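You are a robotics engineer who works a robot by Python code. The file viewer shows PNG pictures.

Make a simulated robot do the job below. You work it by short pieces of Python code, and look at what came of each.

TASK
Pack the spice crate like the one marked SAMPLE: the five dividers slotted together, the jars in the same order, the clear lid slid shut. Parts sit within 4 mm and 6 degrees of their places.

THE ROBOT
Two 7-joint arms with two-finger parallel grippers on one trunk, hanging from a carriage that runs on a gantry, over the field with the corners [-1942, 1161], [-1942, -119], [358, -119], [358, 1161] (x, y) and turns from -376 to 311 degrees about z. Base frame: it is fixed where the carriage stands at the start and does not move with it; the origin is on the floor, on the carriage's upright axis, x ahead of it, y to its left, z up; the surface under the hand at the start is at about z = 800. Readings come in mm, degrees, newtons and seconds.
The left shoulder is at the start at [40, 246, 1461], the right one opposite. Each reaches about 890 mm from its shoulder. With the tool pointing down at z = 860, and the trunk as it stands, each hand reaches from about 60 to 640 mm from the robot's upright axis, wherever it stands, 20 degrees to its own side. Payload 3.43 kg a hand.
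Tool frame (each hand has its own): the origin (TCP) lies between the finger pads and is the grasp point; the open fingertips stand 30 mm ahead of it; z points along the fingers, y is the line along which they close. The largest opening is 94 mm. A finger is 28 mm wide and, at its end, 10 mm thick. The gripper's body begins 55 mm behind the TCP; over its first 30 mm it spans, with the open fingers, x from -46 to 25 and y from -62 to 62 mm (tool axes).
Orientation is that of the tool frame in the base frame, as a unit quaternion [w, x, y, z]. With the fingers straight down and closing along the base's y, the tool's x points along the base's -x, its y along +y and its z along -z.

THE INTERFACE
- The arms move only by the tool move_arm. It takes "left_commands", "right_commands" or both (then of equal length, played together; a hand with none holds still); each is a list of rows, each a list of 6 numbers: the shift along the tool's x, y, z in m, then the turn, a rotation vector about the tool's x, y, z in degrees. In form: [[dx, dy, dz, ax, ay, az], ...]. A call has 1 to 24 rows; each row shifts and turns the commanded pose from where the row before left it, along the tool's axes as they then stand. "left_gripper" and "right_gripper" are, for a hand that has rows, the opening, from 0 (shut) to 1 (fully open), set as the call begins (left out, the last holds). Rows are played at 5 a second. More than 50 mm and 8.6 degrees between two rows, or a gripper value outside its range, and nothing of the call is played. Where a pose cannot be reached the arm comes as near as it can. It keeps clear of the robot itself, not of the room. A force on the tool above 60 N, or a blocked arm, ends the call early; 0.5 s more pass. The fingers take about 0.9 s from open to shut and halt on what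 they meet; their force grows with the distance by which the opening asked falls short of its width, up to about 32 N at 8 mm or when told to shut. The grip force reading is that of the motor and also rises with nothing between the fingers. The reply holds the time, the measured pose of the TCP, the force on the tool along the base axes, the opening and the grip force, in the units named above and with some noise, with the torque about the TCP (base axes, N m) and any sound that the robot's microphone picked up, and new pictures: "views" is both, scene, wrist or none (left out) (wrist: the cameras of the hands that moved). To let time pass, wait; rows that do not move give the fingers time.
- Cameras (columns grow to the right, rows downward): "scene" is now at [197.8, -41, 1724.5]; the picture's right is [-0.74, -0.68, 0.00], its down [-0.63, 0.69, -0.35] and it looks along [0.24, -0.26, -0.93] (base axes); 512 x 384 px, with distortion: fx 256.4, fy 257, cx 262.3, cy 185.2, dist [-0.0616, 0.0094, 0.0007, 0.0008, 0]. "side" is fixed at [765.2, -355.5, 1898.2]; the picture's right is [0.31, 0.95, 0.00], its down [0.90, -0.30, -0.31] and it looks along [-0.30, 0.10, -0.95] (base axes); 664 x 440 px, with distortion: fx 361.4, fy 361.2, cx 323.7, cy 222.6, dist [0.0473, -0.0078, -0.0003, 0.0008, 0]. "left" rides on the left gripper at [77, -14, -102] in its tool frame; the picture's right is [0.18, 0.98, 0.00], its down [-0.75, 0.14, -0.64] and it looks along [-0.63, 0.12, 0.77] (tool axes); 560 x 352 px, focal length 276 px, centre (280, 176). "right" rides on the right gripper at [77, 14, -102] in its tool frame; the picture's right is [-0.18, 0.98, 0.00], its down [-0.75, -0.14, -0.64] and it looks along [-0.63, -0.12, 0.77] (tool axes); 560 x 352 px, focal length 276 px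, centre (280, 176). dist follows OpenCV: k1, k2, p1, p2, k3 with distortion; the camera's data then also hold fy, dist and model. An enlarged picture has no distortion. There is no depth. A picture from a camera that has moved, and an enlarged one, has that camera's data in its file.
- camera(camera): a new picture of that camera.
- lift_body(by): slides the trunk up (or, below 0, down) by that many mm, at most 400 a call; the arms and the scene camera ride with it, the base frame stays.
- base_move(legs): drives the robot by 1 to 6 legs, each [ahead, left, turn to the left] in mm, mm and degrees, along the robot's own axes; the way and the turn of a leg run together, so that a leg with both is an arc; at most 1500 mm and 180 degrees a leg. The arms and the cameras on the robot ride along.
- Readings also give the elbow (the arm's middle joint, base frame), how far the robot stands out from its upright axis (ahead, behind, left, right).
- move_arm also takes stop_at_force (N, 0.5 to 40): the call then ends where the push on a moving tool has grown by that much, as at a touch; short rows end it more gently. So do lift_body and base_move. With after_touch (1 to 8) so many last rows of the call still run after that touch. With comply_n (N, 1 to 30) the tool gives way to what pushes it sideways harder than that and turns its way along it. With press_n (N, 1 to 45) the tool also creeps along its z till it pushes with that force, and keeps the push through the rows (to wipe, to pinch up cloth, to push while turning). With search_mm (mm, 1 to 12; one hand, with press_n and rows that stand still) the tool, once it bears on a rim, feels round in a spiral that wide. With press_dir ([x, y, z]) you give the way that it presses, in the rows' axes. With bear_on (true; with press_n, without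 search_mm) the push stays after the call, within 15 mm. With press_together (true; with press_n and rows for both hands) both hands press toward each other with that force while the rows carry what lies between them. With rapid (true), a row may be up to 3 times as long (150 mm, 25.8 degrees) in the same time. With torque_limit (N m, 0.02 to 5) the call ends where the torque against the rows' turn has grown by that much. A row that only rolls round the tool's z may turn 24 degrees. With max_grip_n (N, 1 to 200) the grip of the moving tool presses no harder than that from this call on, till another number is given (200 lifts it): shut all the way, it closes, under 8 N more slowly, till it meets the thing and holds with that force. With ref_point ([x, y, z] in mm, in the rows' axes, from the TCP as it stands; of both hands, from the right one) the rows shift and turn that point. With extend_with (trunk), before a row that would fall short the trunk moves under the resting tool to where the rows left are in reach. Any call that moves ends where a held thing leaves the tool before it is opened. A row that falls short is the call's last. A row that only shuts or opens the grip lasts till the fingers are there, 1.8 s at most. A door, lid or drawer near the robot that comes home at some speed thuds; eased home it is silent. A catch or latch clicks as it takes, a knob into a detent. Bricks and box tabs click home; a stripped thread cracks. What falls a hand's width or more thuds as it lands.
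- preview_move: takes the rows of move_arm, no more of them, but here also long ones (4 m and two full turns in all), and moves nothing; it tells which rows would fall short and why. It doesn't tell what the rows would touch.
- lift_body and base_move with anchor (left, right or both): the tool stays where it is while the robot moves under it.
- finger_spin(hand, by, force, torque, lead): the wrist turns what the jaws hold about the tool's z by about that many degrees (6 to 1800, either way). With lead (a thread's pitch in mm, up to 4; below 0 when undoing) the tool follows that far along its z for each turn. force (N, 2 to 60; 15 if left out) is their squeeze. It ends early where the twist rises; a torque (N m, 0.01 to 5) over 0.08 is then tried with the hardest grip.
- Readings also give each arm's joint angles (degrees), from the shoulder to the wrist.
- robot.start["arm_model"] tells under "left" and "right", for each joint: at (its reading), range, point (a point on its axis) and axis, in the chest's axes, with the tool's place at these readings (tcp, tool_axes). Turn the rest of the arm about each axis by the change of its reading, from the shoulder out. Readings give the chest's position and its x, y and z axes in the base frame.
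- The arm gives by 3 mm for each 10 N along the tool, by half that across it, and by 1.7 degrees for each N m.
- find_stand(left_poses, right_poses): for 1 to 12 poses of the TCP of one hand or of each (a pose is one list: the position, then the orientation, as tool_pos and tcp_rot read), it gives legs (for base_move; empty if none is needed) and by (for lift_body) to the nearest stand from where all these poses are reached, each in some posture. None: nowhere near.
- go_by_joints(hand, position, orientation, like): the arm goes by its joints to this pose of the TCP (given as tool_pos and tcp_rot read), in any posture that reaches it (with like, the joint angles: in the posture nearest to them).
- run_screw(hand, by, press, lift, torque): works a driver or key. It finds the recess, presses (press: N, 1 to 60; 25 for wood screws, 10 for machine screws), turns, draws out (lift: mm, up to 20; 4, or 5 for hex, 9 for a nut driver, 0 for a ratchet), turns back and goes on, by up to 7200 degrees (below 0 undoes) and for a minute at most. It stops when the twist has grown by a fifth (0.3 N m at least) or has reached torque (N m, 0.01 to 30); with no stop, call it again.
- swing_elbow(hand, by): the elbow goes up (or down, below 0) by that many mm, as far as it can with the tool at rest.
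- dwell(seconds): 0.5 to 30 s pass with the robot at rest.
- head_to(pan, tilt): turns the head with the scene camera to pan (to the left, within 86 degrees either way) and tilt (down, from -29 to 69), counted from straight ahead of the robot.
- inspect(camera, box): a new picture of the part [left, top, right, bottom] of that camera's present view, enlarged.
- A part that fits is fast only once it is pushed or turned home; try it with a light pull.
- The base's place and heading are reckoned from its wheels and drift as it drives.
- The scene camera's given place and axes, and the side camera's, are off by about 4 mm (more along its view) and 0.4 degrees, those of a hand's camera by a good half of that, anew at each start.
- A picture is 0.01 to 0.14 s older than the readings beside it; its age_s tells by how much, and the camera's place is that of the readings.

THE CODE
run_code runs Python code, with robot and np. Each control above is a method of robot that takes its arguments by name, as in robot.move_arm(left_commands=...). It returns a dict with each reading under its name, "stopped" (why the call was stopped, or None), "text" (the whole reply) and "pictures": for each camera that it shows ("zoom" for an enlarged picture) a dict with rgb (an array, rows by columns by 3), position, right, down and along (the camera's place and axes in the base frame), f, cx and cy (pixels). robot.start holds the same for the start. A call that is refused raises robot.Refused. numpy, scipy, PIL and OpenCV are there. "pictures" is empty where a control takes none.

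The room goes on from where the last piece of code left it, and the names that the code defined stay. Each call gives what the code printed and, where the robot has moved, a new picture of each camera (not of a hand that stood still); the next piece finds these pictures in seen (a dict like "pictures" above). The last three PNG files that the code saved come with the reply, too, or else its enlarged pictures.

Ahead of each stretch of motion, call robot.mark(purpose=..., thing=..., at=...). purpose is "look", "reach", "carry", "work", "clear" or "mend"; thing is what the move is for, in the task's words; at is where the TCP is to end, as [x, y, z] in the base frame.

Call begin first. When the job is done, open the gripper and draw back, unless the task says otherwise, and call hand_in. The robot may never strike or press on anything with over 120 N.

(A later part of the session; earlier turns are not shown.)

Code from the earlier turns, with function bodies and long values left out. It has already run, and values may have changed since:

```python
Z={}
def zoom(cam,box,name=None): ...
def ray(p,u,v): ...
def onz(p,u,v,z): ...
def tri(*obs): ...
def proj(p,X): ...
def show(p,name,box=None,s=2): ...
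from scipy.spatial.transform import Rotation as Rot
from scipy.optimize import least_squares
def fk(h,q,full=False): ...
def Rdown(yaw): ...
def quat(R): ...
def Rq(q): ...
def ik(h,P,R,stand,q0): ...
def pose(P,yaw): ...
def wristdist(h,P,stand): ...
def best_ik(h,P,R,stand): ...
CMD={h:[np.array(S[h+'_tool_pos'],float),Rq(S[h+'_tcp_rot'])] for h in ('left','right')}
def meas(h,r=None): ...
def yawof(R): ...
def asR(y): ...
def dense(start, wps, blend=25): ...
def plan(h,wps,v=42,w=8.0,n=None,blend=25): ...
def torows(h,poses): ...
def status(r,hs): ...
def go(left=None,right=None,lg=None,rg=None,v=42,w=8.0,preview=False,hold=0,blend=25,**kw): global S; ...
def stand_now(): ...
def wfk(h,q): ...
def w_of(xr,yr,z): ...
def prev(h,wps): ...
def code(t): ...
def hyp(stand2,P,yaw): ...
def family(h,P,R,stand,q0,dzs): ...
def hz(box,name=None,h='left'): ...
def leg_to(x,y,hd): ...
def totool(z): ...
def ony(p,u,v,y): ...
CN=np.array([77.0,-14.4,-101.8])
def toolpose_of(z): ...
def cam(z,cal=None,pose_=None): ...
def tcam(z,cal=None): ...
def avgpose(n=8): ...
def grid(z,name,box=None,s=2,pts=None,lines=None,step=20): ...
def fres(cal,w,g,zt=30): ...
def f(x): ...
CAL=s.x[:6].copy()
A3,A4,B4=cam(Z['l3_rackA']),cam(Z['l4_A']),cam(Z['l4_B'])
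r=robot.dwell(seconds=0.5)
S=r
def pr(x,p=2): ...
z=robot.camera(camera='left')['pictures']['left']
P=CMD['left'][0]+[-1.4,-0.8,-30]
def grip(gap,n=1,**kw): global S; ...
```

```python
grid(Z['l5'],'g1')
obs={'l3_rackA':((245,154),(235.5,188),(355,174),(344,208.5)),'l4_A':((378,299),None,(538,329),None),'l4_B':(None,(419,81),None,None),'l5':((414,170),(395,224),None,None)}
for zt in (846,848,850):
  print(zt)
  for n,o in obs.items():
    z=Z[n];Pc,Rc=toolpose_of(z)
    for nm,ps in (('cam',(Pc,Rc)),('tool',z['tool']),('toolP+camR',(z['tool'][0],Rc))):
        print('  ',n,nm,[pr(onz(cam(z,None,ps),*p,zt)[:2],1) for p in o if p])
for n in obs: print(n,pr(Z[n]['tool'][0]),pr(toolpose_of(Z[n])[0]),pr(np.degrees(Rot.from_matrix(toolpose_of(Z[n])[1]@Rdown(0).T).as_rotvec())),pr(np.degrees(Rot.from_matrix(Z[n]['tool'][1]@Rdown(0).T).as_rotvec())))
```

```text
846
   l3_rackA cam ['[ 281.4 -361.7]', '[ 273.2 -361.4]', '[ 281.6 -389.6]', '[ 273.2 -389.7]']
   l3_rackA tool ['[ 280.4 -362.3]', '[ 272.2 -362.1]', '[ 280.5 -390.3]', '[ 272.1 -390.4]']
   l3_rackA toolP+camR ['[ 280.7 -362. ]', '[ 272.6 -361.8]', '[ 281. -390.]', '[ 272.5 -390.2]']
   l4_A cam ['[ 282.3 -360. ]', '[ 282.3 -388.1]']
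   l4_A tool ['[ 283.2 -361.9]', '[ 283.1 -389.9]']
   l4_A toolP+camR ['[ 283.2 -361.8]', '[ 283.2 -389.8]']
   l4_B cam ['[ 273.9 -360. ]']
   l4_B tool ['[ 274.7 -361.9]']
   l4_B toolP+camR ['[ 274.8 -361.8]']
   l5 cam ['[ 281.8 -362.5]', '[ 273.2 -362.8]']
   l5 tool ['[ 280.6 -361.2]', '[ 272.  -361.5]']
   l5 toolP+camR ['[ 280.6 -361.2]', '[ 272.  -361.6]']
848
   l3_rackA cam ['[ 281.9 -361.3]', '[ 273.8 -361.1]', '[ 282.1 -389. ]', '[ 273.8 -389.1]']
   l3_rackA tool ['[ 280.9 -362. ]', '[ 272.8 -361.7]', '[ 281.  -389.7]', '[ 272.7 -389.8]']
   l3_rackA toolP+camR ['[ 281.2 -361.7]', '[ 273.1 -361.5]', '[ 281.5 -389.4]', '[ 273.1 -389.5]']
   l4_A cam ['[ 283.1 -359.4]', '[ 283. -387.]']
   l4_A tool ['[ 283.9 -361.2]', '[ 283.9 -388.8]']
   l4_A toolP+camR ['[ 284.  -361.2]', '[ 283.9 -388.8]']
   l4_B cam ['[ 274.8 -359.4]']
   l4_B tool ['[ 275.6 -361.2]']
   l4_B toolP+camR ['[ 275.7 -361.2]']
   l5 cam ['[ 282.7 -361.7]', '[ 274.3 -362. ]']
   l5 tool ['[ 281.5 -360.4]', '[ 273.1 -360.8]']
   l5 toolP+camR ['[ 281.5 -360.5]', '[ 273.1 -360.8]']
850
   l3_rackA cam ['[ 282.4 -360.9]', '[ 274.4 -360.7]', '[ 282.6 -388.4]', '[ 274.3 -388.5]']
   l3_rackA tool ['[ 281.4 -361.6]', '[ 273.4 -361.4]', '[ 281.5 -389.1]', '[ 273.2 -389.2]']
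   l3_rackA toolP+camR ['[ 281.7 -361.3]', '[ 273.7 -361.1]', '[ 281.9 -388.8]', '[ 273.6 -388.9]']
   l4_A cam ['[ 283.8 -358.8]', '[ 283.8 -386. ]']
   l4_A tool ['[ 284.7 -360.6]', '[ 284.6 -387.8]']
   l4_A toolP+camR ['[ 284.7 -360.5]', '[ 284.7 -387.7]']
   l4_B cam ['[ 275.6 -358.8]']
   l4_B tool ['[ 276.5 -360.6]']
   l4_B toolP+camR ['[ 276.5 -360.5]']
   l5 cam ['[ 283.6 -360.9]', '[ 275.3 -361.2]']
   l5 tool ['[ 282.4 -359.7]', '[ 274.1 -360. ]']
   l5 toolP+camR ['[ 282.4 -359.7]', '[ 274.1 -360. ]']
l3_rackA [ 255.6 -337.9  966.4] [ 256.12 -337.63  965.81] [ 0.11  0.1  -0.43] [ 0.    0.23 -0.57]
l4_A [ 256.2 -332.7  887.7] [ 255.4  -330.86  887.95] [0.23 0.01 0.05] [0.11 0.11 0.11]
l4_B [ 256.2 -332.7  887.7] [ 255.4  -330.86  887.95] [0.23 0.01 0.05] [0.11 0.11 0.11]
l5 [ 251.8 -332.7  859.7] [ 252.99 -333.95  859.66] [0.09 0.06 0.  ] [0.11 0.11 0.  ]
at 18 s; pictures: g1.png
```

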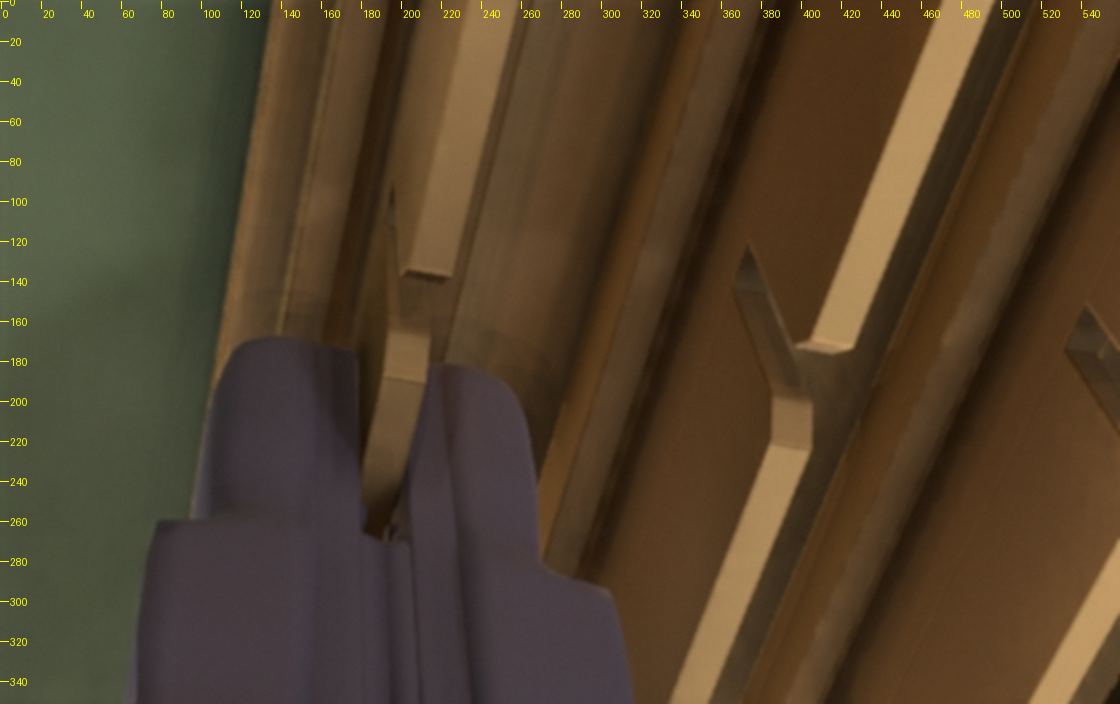

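```python
T5=tcam(Z['l5'])
for zt in (11.5,12.7,14): print(zt,onz(T5,213,134,zt),onz(T5,202,189,zt),onz(T5,243,1,zt))
CMD['left']=[np.array([251.5,-333.2,860.5]),Rdown(0)]
W=[([251.5,-333.2,935],0,18),([430,-322,965],45,80),([612,-310,950],90)]
go(left=W,preview=True)
robot.mark(purpose='carry',thing='first short divider',at=[612,-312,862])
go(left=W,v=40)
hz([0,0,560,352],'l6')
zoom('side',[265,215,375,325],'s6');
```

```text
11.5 [29.9 -0.2 11.5] [21.8 -0.  11.5] [47.1 -0.4 11.5]
12.7 [29.4 -0.1 12.7] [21.1  0.2 12.7] [46.8 -0.2 12.7]
14 [28.8  0.1 14. ] [20.5  0.4 14. ] [46.4 -0.  14. ]
15 rows every row is in reach
t 21.6 stopped: None
  left P [ 613.4 -308.3  949.5] yaw 90.16 err [ 1.4  1.7 -0.5] [ 0.24 -0.24  0.16] F [-0.8, 0.9, 0.3] T [0.01, -0.02, -0.02] gap 1.7 grip 32.0 q [1, 1, 41, 90, 5, -92, -41]
at 22 s; pictures: scene, left, side, 579_zoom.png, 580_zoom.png
```

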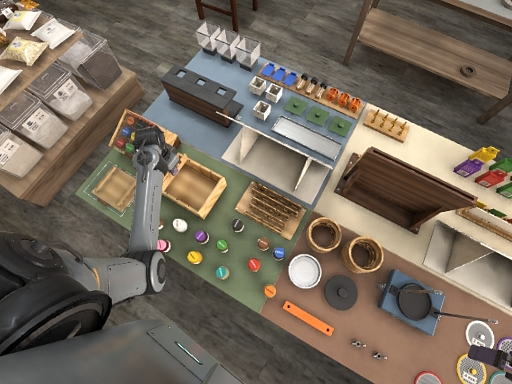

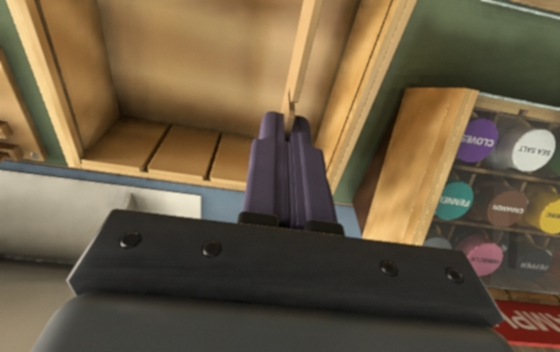

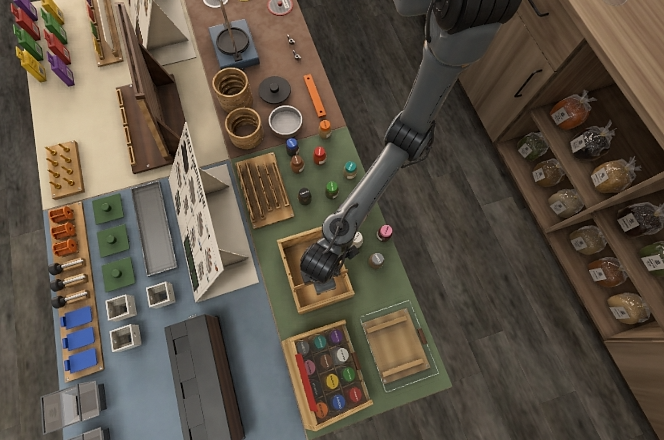

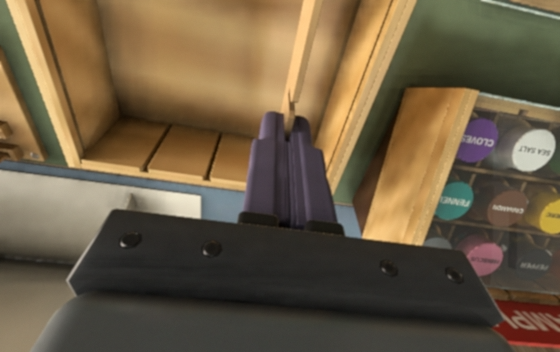

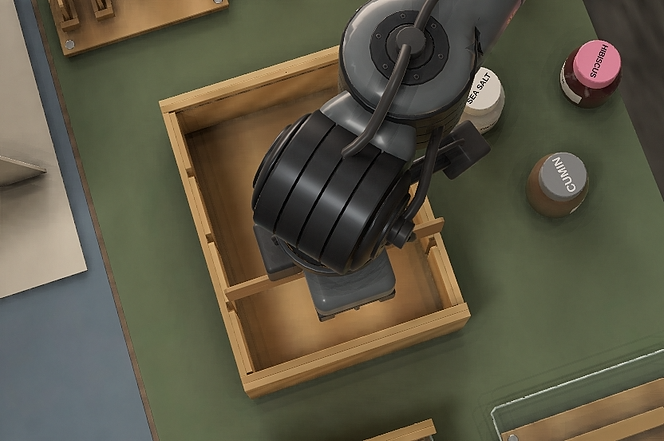

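```python
hz([50,100,190,188],'l6_A');hz([130,110,270,198],'l6_B');hz([290,0,430,210],'l6_C');hz([0,0,140,110],'l6_D');hz([270,120,410,208],'l6_E')
grid(Z['l6_A'],'g1');grid(Z['l6_B'],'g2');grid(Z['l6_E'],'g3')
```

```text
at 22 s; pictures: g1.png, g2.png, g3.png
```

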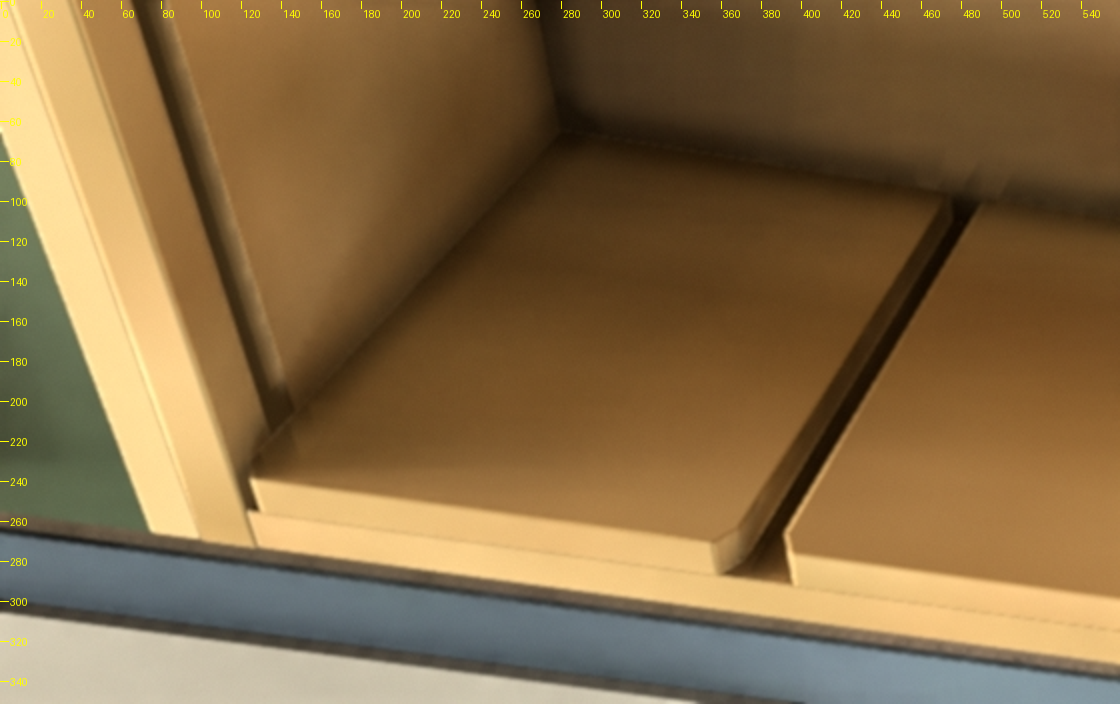

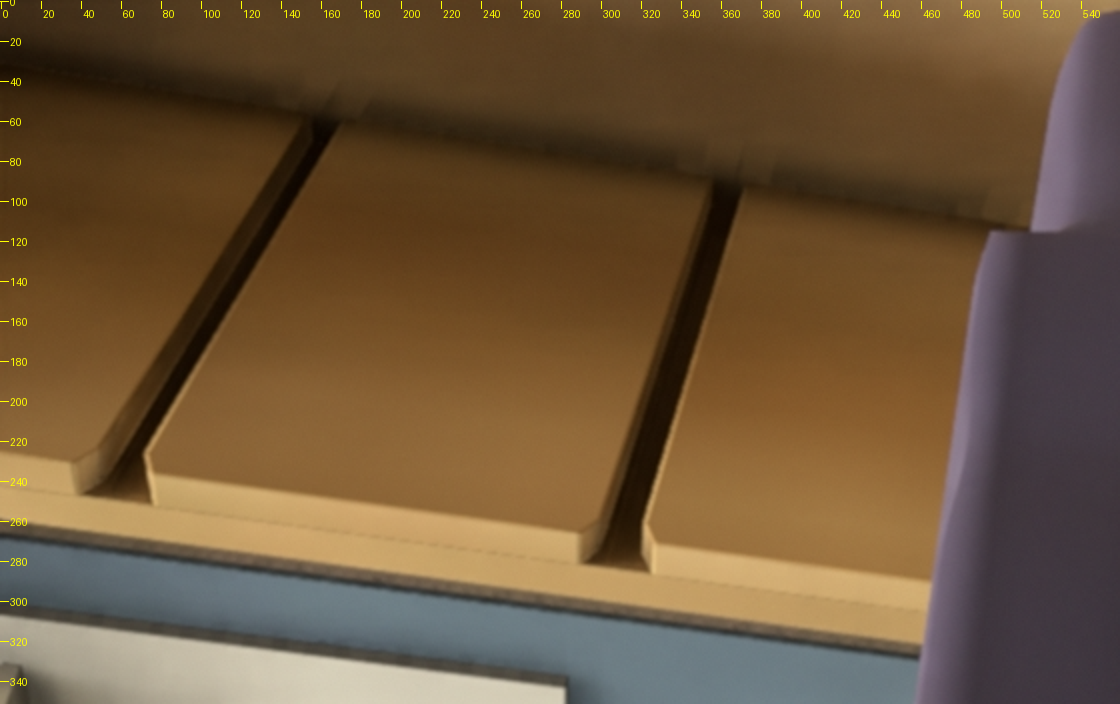

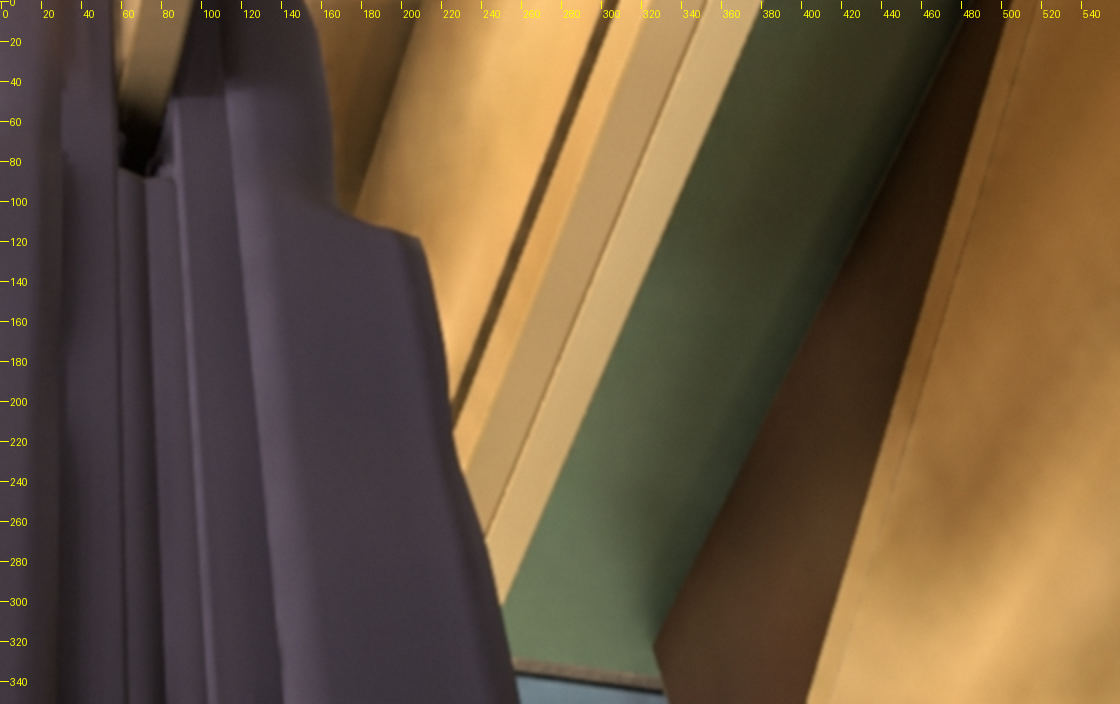

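```python
grid(Z['c2_crate'],'g1',(40,0,470,384),2.6);grid(Z['c3_crate'],'g2',(50,20,440,370),2.8);grid(Z['s_crate'],'g3',(140,20,490,410),2.8)
```

```text
at 22 s; pictures: g1.png, g2.png, g3.png
```

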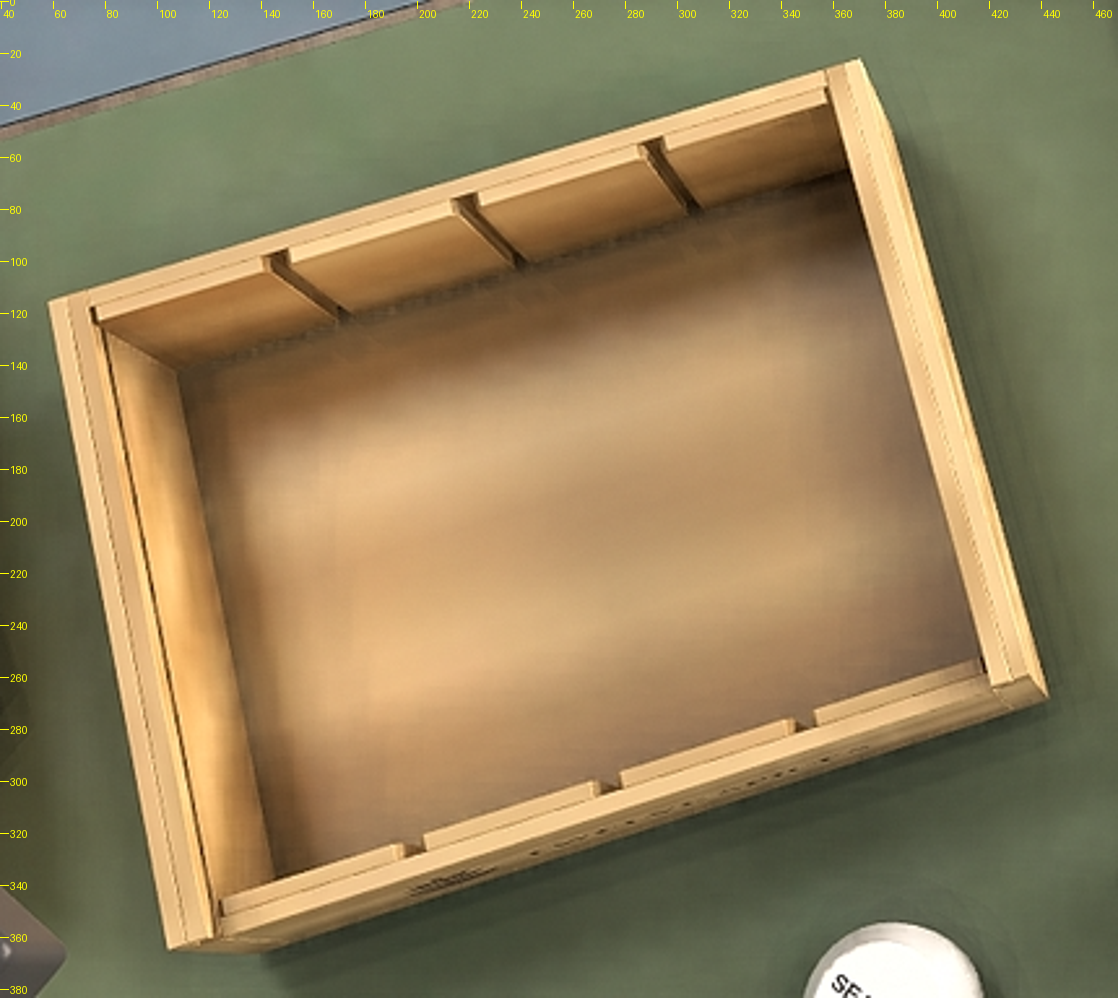

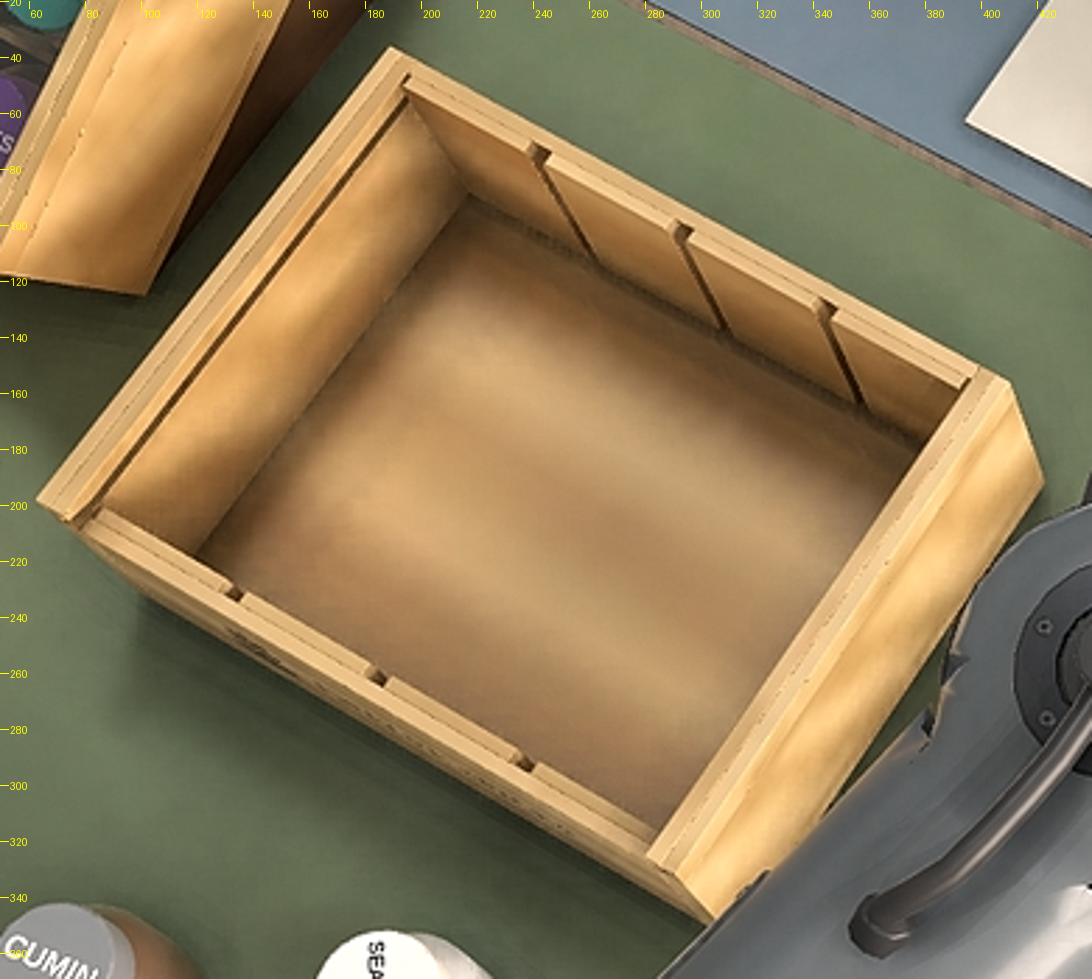

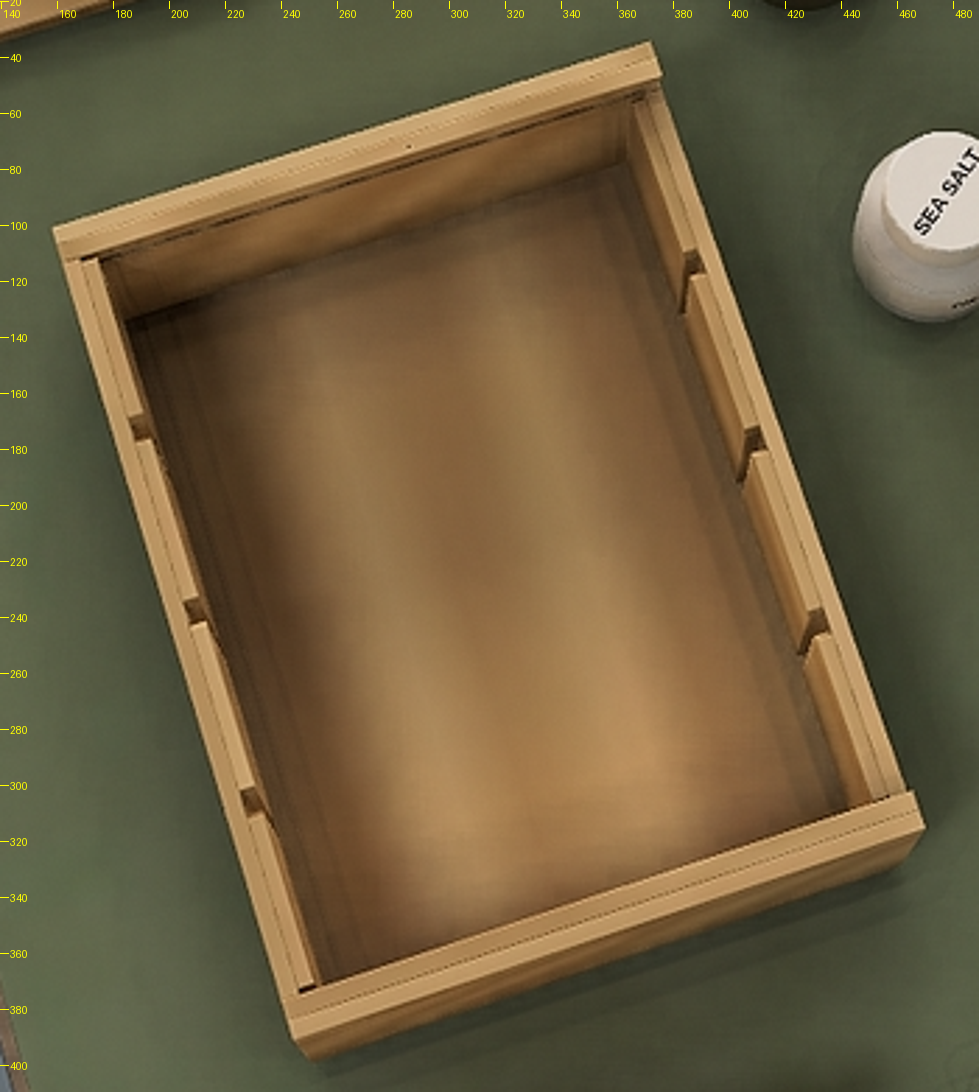

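```python
def U(box,s): return lambda x,y:(box[0]+x/s-.5,box[1]+y/s-.5)
names=['L','W','H','Hf','p','m','Wg','Wi','Li','zf','g']
D0=dict(L=108,W=82.5,H=75,Hf=65,p=50,m=8,Wg=77,Wi=73,Li=98,zf=6,g=4.5)
def MP(k,D):
    t=k[0]
    if t=='top': return [k[1]*D['L'],k[2]*D['W'],D['H']]
    if t=='bot': return [k[1]*D['L'],k[2]*D['W'],0]
    if t=='flo': return [k[1]*D['Li'],k[2]*D['Wi'],D['zf']]
    if t=='itop': return [k[1]*D['Li'],k[2]*D['W'],D['H']]
    if t=='go': return [k[1]*D['p']+k[2]*D['m']/2,k[3]*D['Wg'],D['H'] if k[3]<0 else D['Hf']]
    if t=='gi': return [k[1]*D['p']+k[2]*D['m']/2,k[3]*D['Wi'],D['H'] if k[3]<0 else D['Hf']]
    if t=='gf': return [k[1]*D['p']+k[2]*D['g']/2,k[3]*D['Wi'],D['zf']]
OB={}
u=U((40,0),2.6);OB['c2_crate']=[(k,u(*p)) for k,p in [(('top',1,-1),(47,301)),(('top',-1,-1),(861,58)),(('top',1,1),(168,949)),(('top',-1,1),(1031,674)),(('go',1,1,-1),(260,256)),(('go',1,-1,-1),(288,248)),(('go',0,1,-1),(450,199)),(('go',0,-1,-1),(477,192)),(('go',-1,1,-1),(636,144)),(('go',-1,-1,-1),(663,137)),(('gi',1,1,1),(399,843)),(('gi',1,-1,1),(424,835)),(('gi',0,1,1),(594,781)),(('gi',0,-1,1),(620,773)),(('gi',-1,1,1),(790,718)),(('gi',-1,-1,1),(815,710)),(('flo',1,-1),(178,371)),(('bot',-1,1),(1049,698))]]
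u=U((50,20),2.8);OB['c3_crate']=[(k,u(*p)) for k,p in [(('top',1,-1),(390,46)),(('top',1,1),(36,499)),(('top',-1,-1),(1012,383)),(('top',-1,1),(679,877)),(('bot',-1,-1),(1045,482)),(('flo',1,-1),(469,193)),(('go',1,1,-1),(534,140)),(('go',1,-1,-1),(552,151)),(('go',0,1,-1),(676,218)),(('go',0,-1,-1),(695,229)),(('go',-1,1,-1),(820,296)),(('go',-1,-1,-1),(839,307))]]
u=U((140,20),2.8);OB['s_crate']=[(k,u(*p)) for k,p in [(('top',-1,-1),(52,228)),(('top',-1,1),(651,41)),(('top',1,1),(925,827)),(('top',1,-1),(293,1039)),(('bot',1,-1),(313,1062)),(('bot',1,1),(901,868)),(('go',-1,-1,-1),(128,418)),(('go',-1,1,-1),(136,443)),(('go',0,-1,-1),(183,600)),(('go',0,1,-1),(191,627)),(('go',1,-1,-1),(240,790)),(('go',1,1,-1),(249,816)),(('go',-1,-1,1),(698,249)),(('go',-1,1,1),(706,271)),(('go',0,-1,1),(759,425)),(('go',0,1,1),(768,449)),(('go',1,-1,1),(821,606)),(('go',1,1,1),(831,631))]]
u=U((0,0),2);OB['l6_A']=[(k,u(*p)) for k,p in [(('top',-1,-1),(150,532)),(('go',-1,-1,-1),(716,572)),(('go',-1,1,-1),(792,584)),(('gi',-1,-1,-1),(710,542)),(('gi',-1,1,-1),(791,553)),(('flo',-1,-1),(560,130)),(('gf',-1,1,-1),(985,200)),(('itop',-1,-1),(257,547))]]
OB['l6_B']=[(k,u(*p)) for k,p in [(('go',-1,-1,-1),(75,493)),(('go',-1,1,-1),(153,505)),(('gi',-1,-1,-1),(70,461)),(('gi',-1,1,-1),(153,473)),(('go',0,-1,-1),(578,562)),(('go',0,1,-1),(652,573)),(('gi',0,-1,-1),(579,533)),(('gi',0,1,-1),(657,543)),(('gf',-1,1,-1),(342,121)),(('gf',0,1,-1),(746,187))]]
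LN={'l6_E':[((('top',1,1),('top',1,-1)),u(756,2)),((('top',1,1),('top',1,-1)),u(503,602)),((('itop',1,1),('itop',1,-1)),u(650,2)),((('itop',1,1),('itop',1,-1)),u(465,470))],
    'l6_A':[((('top',-1,1),('top',-1,-1)),u(1,130)),((('itop',-1,1),('itop',-1,-1)),u(78,2))]}
def cw(cp,X): return Rot.from_rotvec(np.radians([cp[4] if len(cp)>4 else 0,cp[5] if len(cp)>4 else 0,cp[3]])).apply(X)+cp[:3]
def adj(z,d):
    q=dict(z);R=Rot.from_rotvec(np.radians(d[3:]));q['position']=z['position']+d[:3]
    for k in ('right','down','along'): q[k]=R.apply(z[k])
    return q
def linedist(c,A,B,uv):
    o,d=ray(c,*uv);n=np.cross(A-o,B-o);n/=np.linalg.norm(n);return float(n@d)*c['f']
far=['c2_crate','c3_crate','s_crate']
def res(x,v=False):
    D=dict(zip(names,x[:11]));cp=x[11:17];out=[]
    for n,ob in OB.items():
        if n in far: i=17+6*far.index(n);c=adj(Z[n],x[i:i+6]);sg=.5
        else: c=cam(Z[n]);sg=.9
        r=[(proj(c,cw(cp,MP(k,D)))-uv)/sg for k,uv in ob];out+=list(np.ravel(r))
        if v: print(n,pr(np.ravel(r),1))
    for n,ob in LN.items():
        r=[linedist(cam(Z[n]),cw(cp,MP(a,D)),cw(cp,MP(b,D)),uv)/.7 for (a,b),uv in ob];out+=r
        if v: print(n,pr(r,1))
    out+=list(cp[4:]/.25)
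    for i in range(3): out+=list(x[17+6*i:20+6*i]/7)+list(x[20+6*i:23+6*i]/.5)
    return np.array(out)
s=least_squares(res,np.r_[[D0[n] for n in names],563,-312,800,0,0,0,np.zeros(18)],loss='soft_l1');res(s.x,True)
sd=np.sqrt(np.diag(np.linalg.inv(s.jac.T@s.jac)))
D=dict(zip(names,s.x[:11]));CP=s.x[11:17].copy()
print({n:(round(D[n],2),round(e,2)) for n,e in zip(names,sd)});print(pr(CP),pr(sd[11:17]));print(pr(s.x[17:].reshape(3,6)))
print(pr(toolpose_of(Z['l6_A'])[0]),pr(np.degrees(Rot.from_matrix(toolpose_of(Z['l6_A'])[1]@Rdown(90).T).as_rotvec())))
```

```text
c2_crate [ 0.6  0.4 -0.2  0.2  0.6  0.6 -0.1 -0.4  0.3  0.5  0.3  0.2 -0.3  0.7
  0.2 -0.3  0.5 -0.1  0.8 -1.  -3.   0.6  0.2 -0.4 -1.5 -0.1  0.7 -1.
 -2.6  0.6  0.1 -0.3 -2.1 -0.8  0.8  0.1]
c3_crate [-0.  -0.7  0.1  0.5 -0.2 -0.5 -0.6 -1.2  1.3  0.1 -0.  -1.1 -1.1  0.4
  0.8  0.6 -1.  -0.1  0.5  0.2 -0.5  0.4  1.3  0.9]
s_crate [-0.1 -0.5 -0.8  0.1  0.5 -0.5  0.2 -0.9 -0.5  0.   0.3 -2.5  0.  -1.1
  0.   0.1  0.   0.1  0.2  0.4 -0.2 -0.6 -0.6  1.1 -0.6 -0.5  0.1  2.2
 -0.1 -0.1  0.   1.6  0.9  0.3  0.5  1.8]
l6_A [ 0.2 -0.3  0.6  0.8  0.4 -0.   1.  -0.  -1.5 -0.2 -0.2  0.9 -0.4 -0.1
 -0.5 -0.6]
l6_B [ 1.1  0.2 -0.1 -0.6  1.   0.5 -2.6 -0.2  0.8  0.6 -0.4  0.   0.5  0.1
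 -2.5  0.2  1.2 -0.6 -0.2 -1.5]
l6_E [ 2.8  0.4 -1.8 -0.9]
l6_A [ 0.3 -1.4]
{'L': (np.float64(108.38), np.float64(0.6)), 'W': (np.float64(82.29), np.float64(0.45)), 'H': (np.float64(78.01), np.float64(1.38)), 'Hf': (np.float64(65.48), np.float64(1.63)), 'p': (np.float64(50.04), np.float64(0.28)), 'm': (np.float64(7.37), np.float64(0.12)), 'Wg': (np.float64(77.44), np.float64(0.42)), 'Wi': (np.float64(73.35), np.float64(0.41)), 'Li': (np.float64(98.53), np.float64(0.57)), 'zf': (np.float64(6.26), np.float64(1.36)), 'g': (np.float64(4.29), np.float64(0.39))}
[ 565.12 -311.89  799.67   -0.17   -0.24   -0.1 ] [0.23 0.57 1.91 0.11 0.16 0.1 ]
[[-0.65  0.02 -0.91 -0.03 -0.12 -0.34]
 [ 3.91  3.05 -1.16 -0.2   0.02 -0.4 ]
 [ 4.67  4.01  3.01 -0.04  0.   -0.07]]
[ 612.8  -309.75  950.97] [ 0.34 -0.1   0.16]
at 22 s; pictures: none, as the robot has not moved
```

```python
z=zoom('side',[285,235,365,315],'s6b');grid(z,'g1',(100,60,560,380),2.5)
for zt in (846,):
    a,b=onz(Z['s1_rack'],375,61,zt),onz(Z['s1_rack'],442.5,272,zt);print(a,b,np.linalg.norm(a-b),onz(Z['s1_rack'],398.5,134,zt),onz(Z['s1_rack'],421,204.5,zt))
SIDEADJ=s.x[29:35].copy()
```

```text
[ 174.9 -336.2  846. ] [ 324.9 -336.2  846. ] 150.04001859756676 [ 228.1 -336.1  846. ] [ 278.2 -336.2  846. ]
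at 22 s; pictures: g1.png
```

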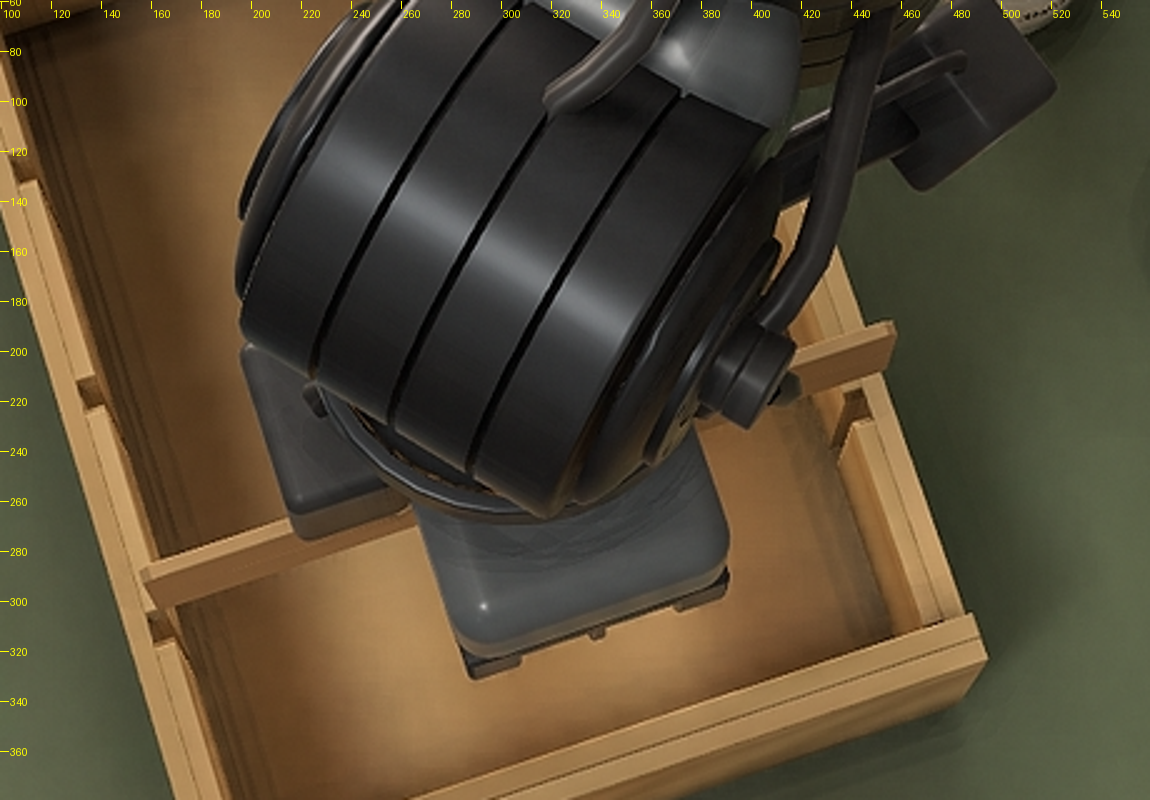

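```python
u=U((100,60),2.5);c=adj(Z['s6b'],SIDEADJ)
e1,e2=onz(c,*u(143,572),938.3),onz(c,*u(892,326),938.3);print(e1,e2,(e1+e2)/2,np.linalg.norm(e2-e1),np.degrees(np.arctan2(*(e2-e1)[[1,0]])))
print('grooves',onz(c,*u(146,616),877.7),onz(c,*u(156,646),877.7),onz(c,*u(862,389),865.2),onz(c,*u(873,418),865.2))
import cv2
from scipy.ndimage import map_coordinates,gaussian_filter1d
from matplotlib.path import Path as MPath
```

```text
[ 613.1 -385.2  938.3] [ 613.4 -232.8  938.3] [ 613.3 -309.   938.3] 152.3776544183865 89.88538704562495
grooves [ 612.  -389.3  877.7] [ 618.4 -389.1  877.7] [ 612.1 -234.2  865.2] [ 618.6 -234.   865.2]
Traceback (most recent call last):
  File "code44", line 7, in <module>
    from matplotlib.path import Path as MPath
ModuleNotFoundError: No module named 'matplotlib'
at 22 s; pictures: none, as the robot has not moved
```

```python
import cv2
from scipy.ndimage import map_coordinates,gaussian_filter1d
def snap(tiles=None):
    tiles=tiles or [[x,y,x+187,y+117] for y in (0,110) for x in (0,186,373)]
    return [dict(hz(b),box=b) for b in tiles]
def fullcam(z):
    c=cam(z);c.update(f=275.8,cx=279.5,cy=175.5);return c
def hidden(z,X,gap,extra=None):
    # is the world point X hidden by the gripper (or a held thing) in the hand camera?
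    P,R=z.get('pose') or toolpose_of(z);o=CN+CAL[:3];d=R.T@(np.array(X)-P)-o
    uv=proj(fullcam(z),X)
    if uv[1]>203+(uv[0]-110)*0.115: return True
    boxes=[([-17,gap/2-3,-60],[17,gap/2+19,32]),([-17,-gap/2-19,-60],[17,-gap/2+3,32])]+(extra or [])
    for lo,hi in boxes:
        t0=(np.array(lo)-o)/d;t1=(np.array(hi)-o)/d
        if np.minimum(t0,t1).max()<min(np.maximum(t0,t1).min(),1): return True
    return False
def gray(z):
    if 'g' not in z: z['g']=cv2.GaussianBlur(z['rgb'].astype(np.float32)@np.array([.6,.3,.1],np.float32),(0,0),.8)
    return z['g']
def edge_pts(T,A,B,inside,srch=3.,step=4.,extra=None,thr=4,cams=None):
    # bright side is toward the point 'inside'
    out=[];n=max(2,int(np.linalg.norm(B-A)/step));cams=cams or [cam(z) for z in T]
    for t in np.linspace(0,1,n):
        X=A+(B-A)*t
        if 'gap' in T[0] and hidden(T[0],X,T[0]['gap'],extra): continue
        for i,(z,c) in enumerate(zip(T,cams)):
            if (X-c['position'])@c['along']<20: continue
            p=proj(c,X);k=c['f']/((X-c['position'])@c['along']);m=srch*k+4;h,w=z['rgb'].shape[:2]
            tg=proj(c,X+(B-A)/np.linalg.norm(B-A))-p;tg/=np.linalg.norm(tg);nr=np.array([-tg[1],tg[0]])
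            if not(3+m*abs(nr[0])<p[0]<w-4-m*abs(nr[0]) and 3+m*abs(nr[1])<p[1]<h-4-m*abs(nr[1])): continue
            if (proj(c,X+inside)-p)@nr<0: nr=-nr
            ss=np.arange(-m,m,.5);prof=0
            for o in (-2,0,2): Q=p+np.outer(ss,nr)+o*tg;prof=prof+map_coordinates(gray(z),[Q[:,1],Q[:,0]],order=1,mode='nearest')/3
            g=gaussian_filter1d(prof,1.5,order=1)*2;j=np.argmax(g[6:-6])+6
            if g[j]>thr and 6<j<len(g)-7:
                dj=.5*(g[j-1]-g[j+1])/(g[j-1]-2*g[j]+g[j+1]);out.append((i,p+nr*(ss[j]+.5*dj)))
            break
    return out
def crate_edges(D):
    L,W,H,Hf,Wi,Li,p=[D[k] for k in ('L','W','H','Hf','Wi','Li','p')];E={}
    E['xm']=([-L,-W+3,H],[-L,W-3,H],[1,0,0]);E['xp']=([L,-W+3,H],[L,W-3,H],[-1,0,0])
    E['back']=([-L+3,-W,H],[L-3,-W,H],[0,1,0])
    for k in range(4): E['bi%d'%k]=([(k-2)*p+7,-Wi,H],[(k-1)*p-7,-Wi,H],[0,-1,0])
    return {k:tuple(np.array(a,float) for a in v) for k,v in E.items()}
EB={}
def find_crate(T,cp0,extra=None,E=None,name=None,fixz=None,verbose=True):
    cp=np.array(cp0,float);cams=[cam(z) for z in T];E=E or crate_edges(D)
    for srch in (4,1.5):
        ob={k:edge_pts(T,cw(cp,a),cw(cp,b),cw(cp,n)-cp[:3],srch,extra=extra,cams=cams) for k,(a,b,n) in E.items()}
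        def rs(x,split=False):
            c=np.r_[x,cp[4:]];o={}
            for k,pts in ob.items():
                a,b,n=E[k];off=n*EB.get(k.rstrip('0123'),0);A,B=cw(c,a+off),cw(c,b+off)
                o[k]=[linedist(cams[i],A,B,uv) for i,uv in pts]
            if split: return o
            return np.r_[np.concatenate([v for v in o.values()]),0 if fixz is None else (x[2]-fixz)*5]
        s=least_squares(rs,cp[:4],loss='cauchy',f_scale=.7);cp[:4]=s.x
    if verbose: print('crate',pr(cp[:4]),{k:(len(v),round(float(np.median(v)),1),round(float(np.std(v)),1)) for k,v in rs(s.x,True).items() if v})
    return cp
T6=snap();DIVBOX=[([-80,-5,10],[80,5,57])]
cp=find_crate(T6,CP,DIVBOX);print(pr(CP))
```

```text
crate [ 565.06 -311.51  800.07   -0.11] {'xm': (27, 0.1, 0.3), 'xp': (26, -0.1, 0.3), 'back': (31, 0.1, 0.1), 'bi0': (9, -0.1, 0.0), 'bi1': (8, -0.1, 0.0), 'bi2': (4, -0.2, 0.0)}
[ 565.12 -311.89  799.67   -0.17   -0.24   -0.1 ]
at 22 s; pictures: 591_zoom.png, 592_zoom.png, 593_zoom.png
```

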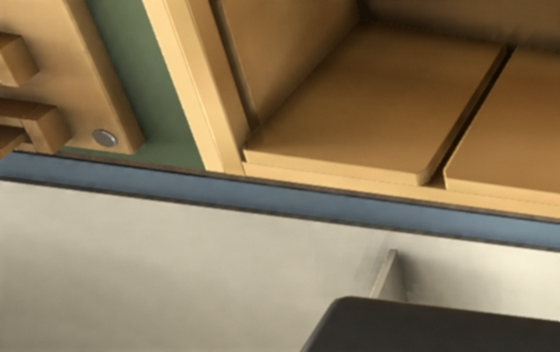

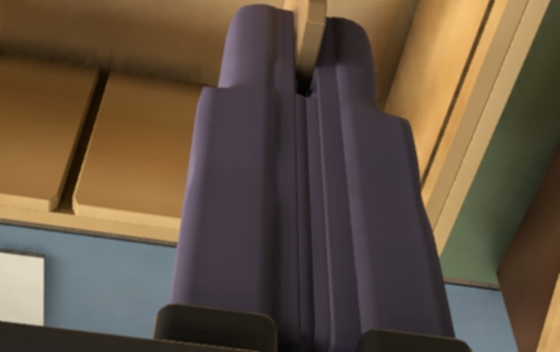

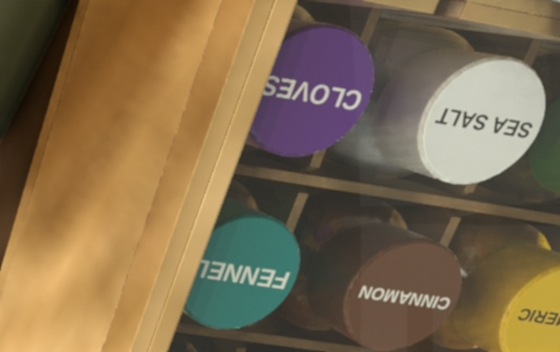

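```python
def align(T,cp,target,toolpt,yaw):
    P,R=toolpose_of(T[0]);X=P+R@np.array(toolpt,float);G=cw(cp,np.array(target,float))
    e=G-X;dy=(cp[3]+yaw-yawof(R)+180)%360-180
    print('to go',pr(e),'yaw',round(dy,2),'camtool',pr(P),'tilt',pr(np.degrees(Rot.from_matrix(R@Rdown(yawof(R)).T).as_rotvec())[:2]))
    return e,dy
def nudge(d,dyaw=0,**kw):
    P,R=CMD['left'];return go(left=[(P+np.array(d,float),Rot.from_euler('z',dyaw,degrees=True).as_matrix()@R)],**kw)
e,dy=align(T6,cp,[50,0,78],[0.4,0,54],90)
nudge([e[0],e[1],e[2]+6],dy*.7,v=7)
T=snap();cp=find_crate(T,cp,DIVBOX);e,dy=align(T,cp,[50,0,78],[0.4,0,54],90)
z=zoom('side',[285,235,365,315],'s7');grid(z,'g1',(100,60,560,380),2.5)
```

```text
to go [  2.03  -2.25 -18.81] yaw -0.27 camtool [ 612.8  -309.75  950.97] tilt [ 0.34 -0.1 ]
t 22.5 stopped: None
  left P [ 614.3 -311.2  937.1] yaw 90.16 err [ 0.3  1.  -0.1] [ 0.08 -0.24  0.35] F [-0.1, 0.0, 0.1] T [0.02, 0.01, 0.03] gap 1.7 grip 32.4 q [1, 1, 41, 88, 5, -89, -41]
crate [ 566.18 -310.74  800.33   -0.21] {'xm': (20, 0.0, 0.1), 'xp': (25, 0.0, 0.1), 'back': (31, 0.1, 0.1), 'bi0': (9, -0.2, 0.0), 'bi1': (9, -0.1, 0.0), 'bi2': (5, -0.1, 0.0)}
to go [-0.72 -0.5  -5.91] yaw -0.38 camtool [ 616.62 -310.66  938.32] tilt [ 0.16 -0.16]
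at 22 s; pictures: scene, left, side, g1.png
```

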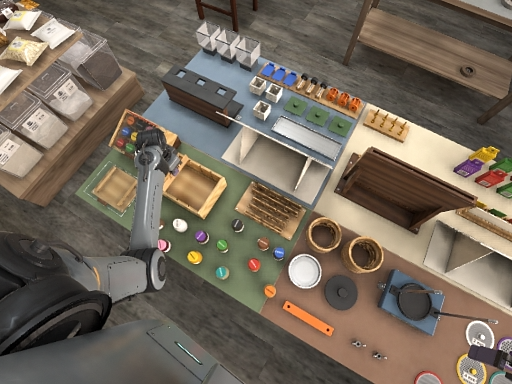

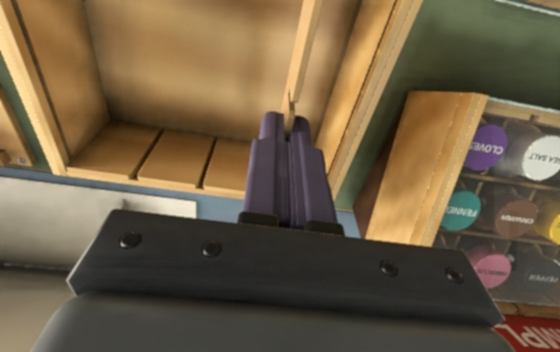

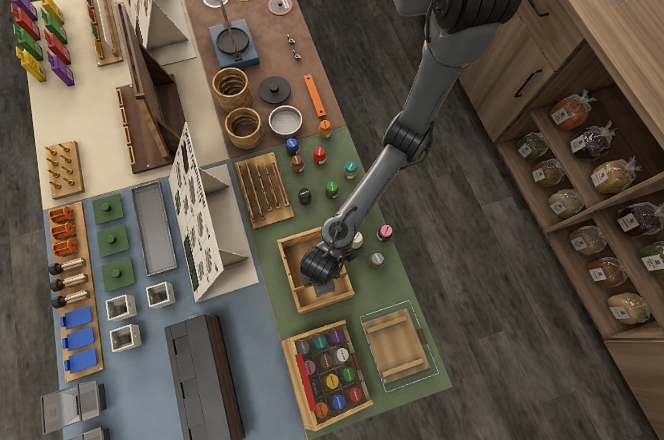

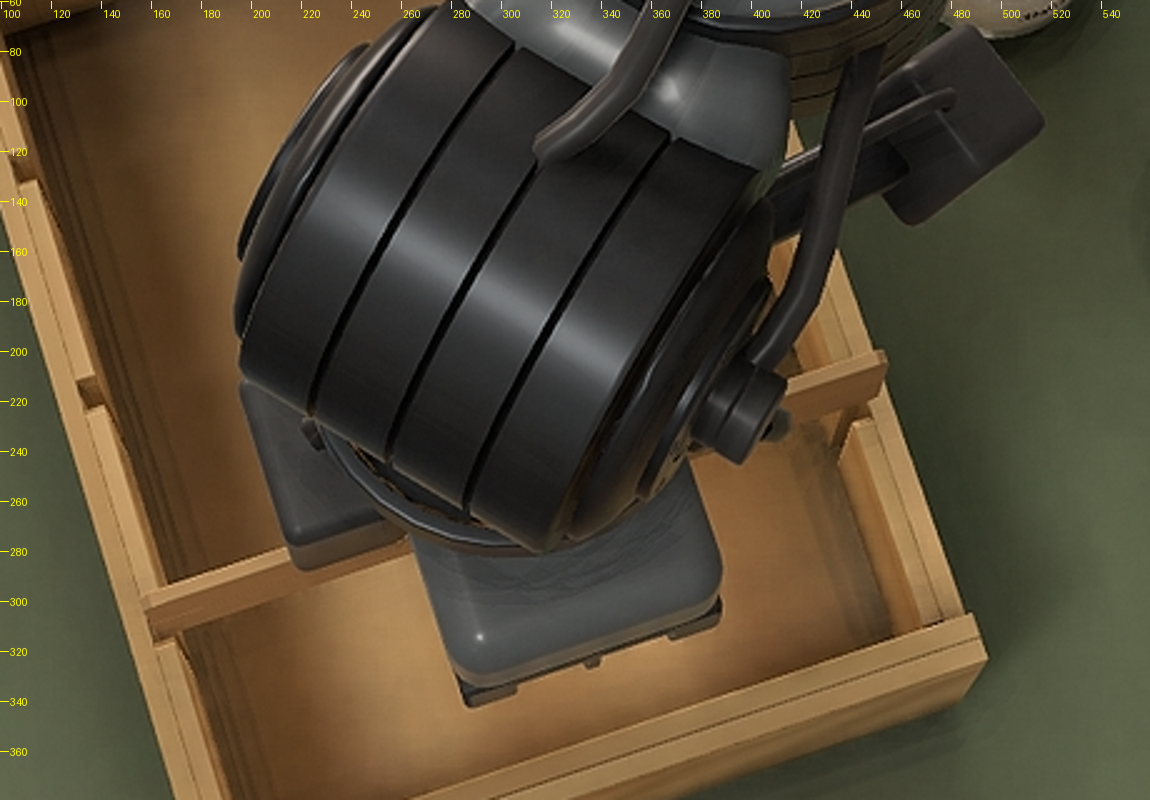

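```python
c=adj(Z['s7'],SIDEADJ);e1,e2=onz(c,*u(146,599),925.6),onz(c,*u(884,355),925.6);print(e1,e2)
def steps(ds,dyaw=0,h='left',**kw):
    # explicit world-frame steps, one to a row
    global S
    P,R=CMD[h];poses=[];R2=Rot.from_euler('z',dyaw,degrees=True).as_matrix()@R
    for d in ds: P=P+np.array(d,float);poses.append((P,R2))
    S=robot.move_arm(**{h+'_commands':torows(h,poses)},**kw);CMD[h]=list(poses[-1])
    if S['stopped']: CMD[h]=[meas(h)[0],R2];print([l for l in S['text'].split('\n') if not l.startswith(('right','left_','trunk','robot','stands','chest','head'))])
    status(S,[h]);return S
robot.mark(purpose='work',thing='first short divider',at=[615,-312,860])
steps([[-0.5,-0.6,-3]]+[[0,0,-4]]*5+[[0,0,-10]]*5+[[0,0,-2]]*3,dyaw=-0.2,stop_at_force=7)
print(pr(toolpose_of(hz([0,0,560,352]))[0]))
z=zoom('side',[285,235,365,315],'s8');grid(z,'g1',(100,60,560,380),2.5)
```

```text
[ 616.2 -386.6  925.6] [ 616.3 -234.7  925.6]
t 26.7 stopped: None
  left P [ 614.6 -311.   858.1] yaw 89.68 err [ 1.1  1.8 -0.1] [ 0.08 -0.08  0.07] F [0.2, -0.4, 0.6] T [0.0, -0.02, 0.0] gap 1.7 grip 32.1 q [4, 2, 42, 72, 6, -76, -44]
[ 614.44 -311.97  859.26]
at 27 s; pictures: scene, left, side, g1.png
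```

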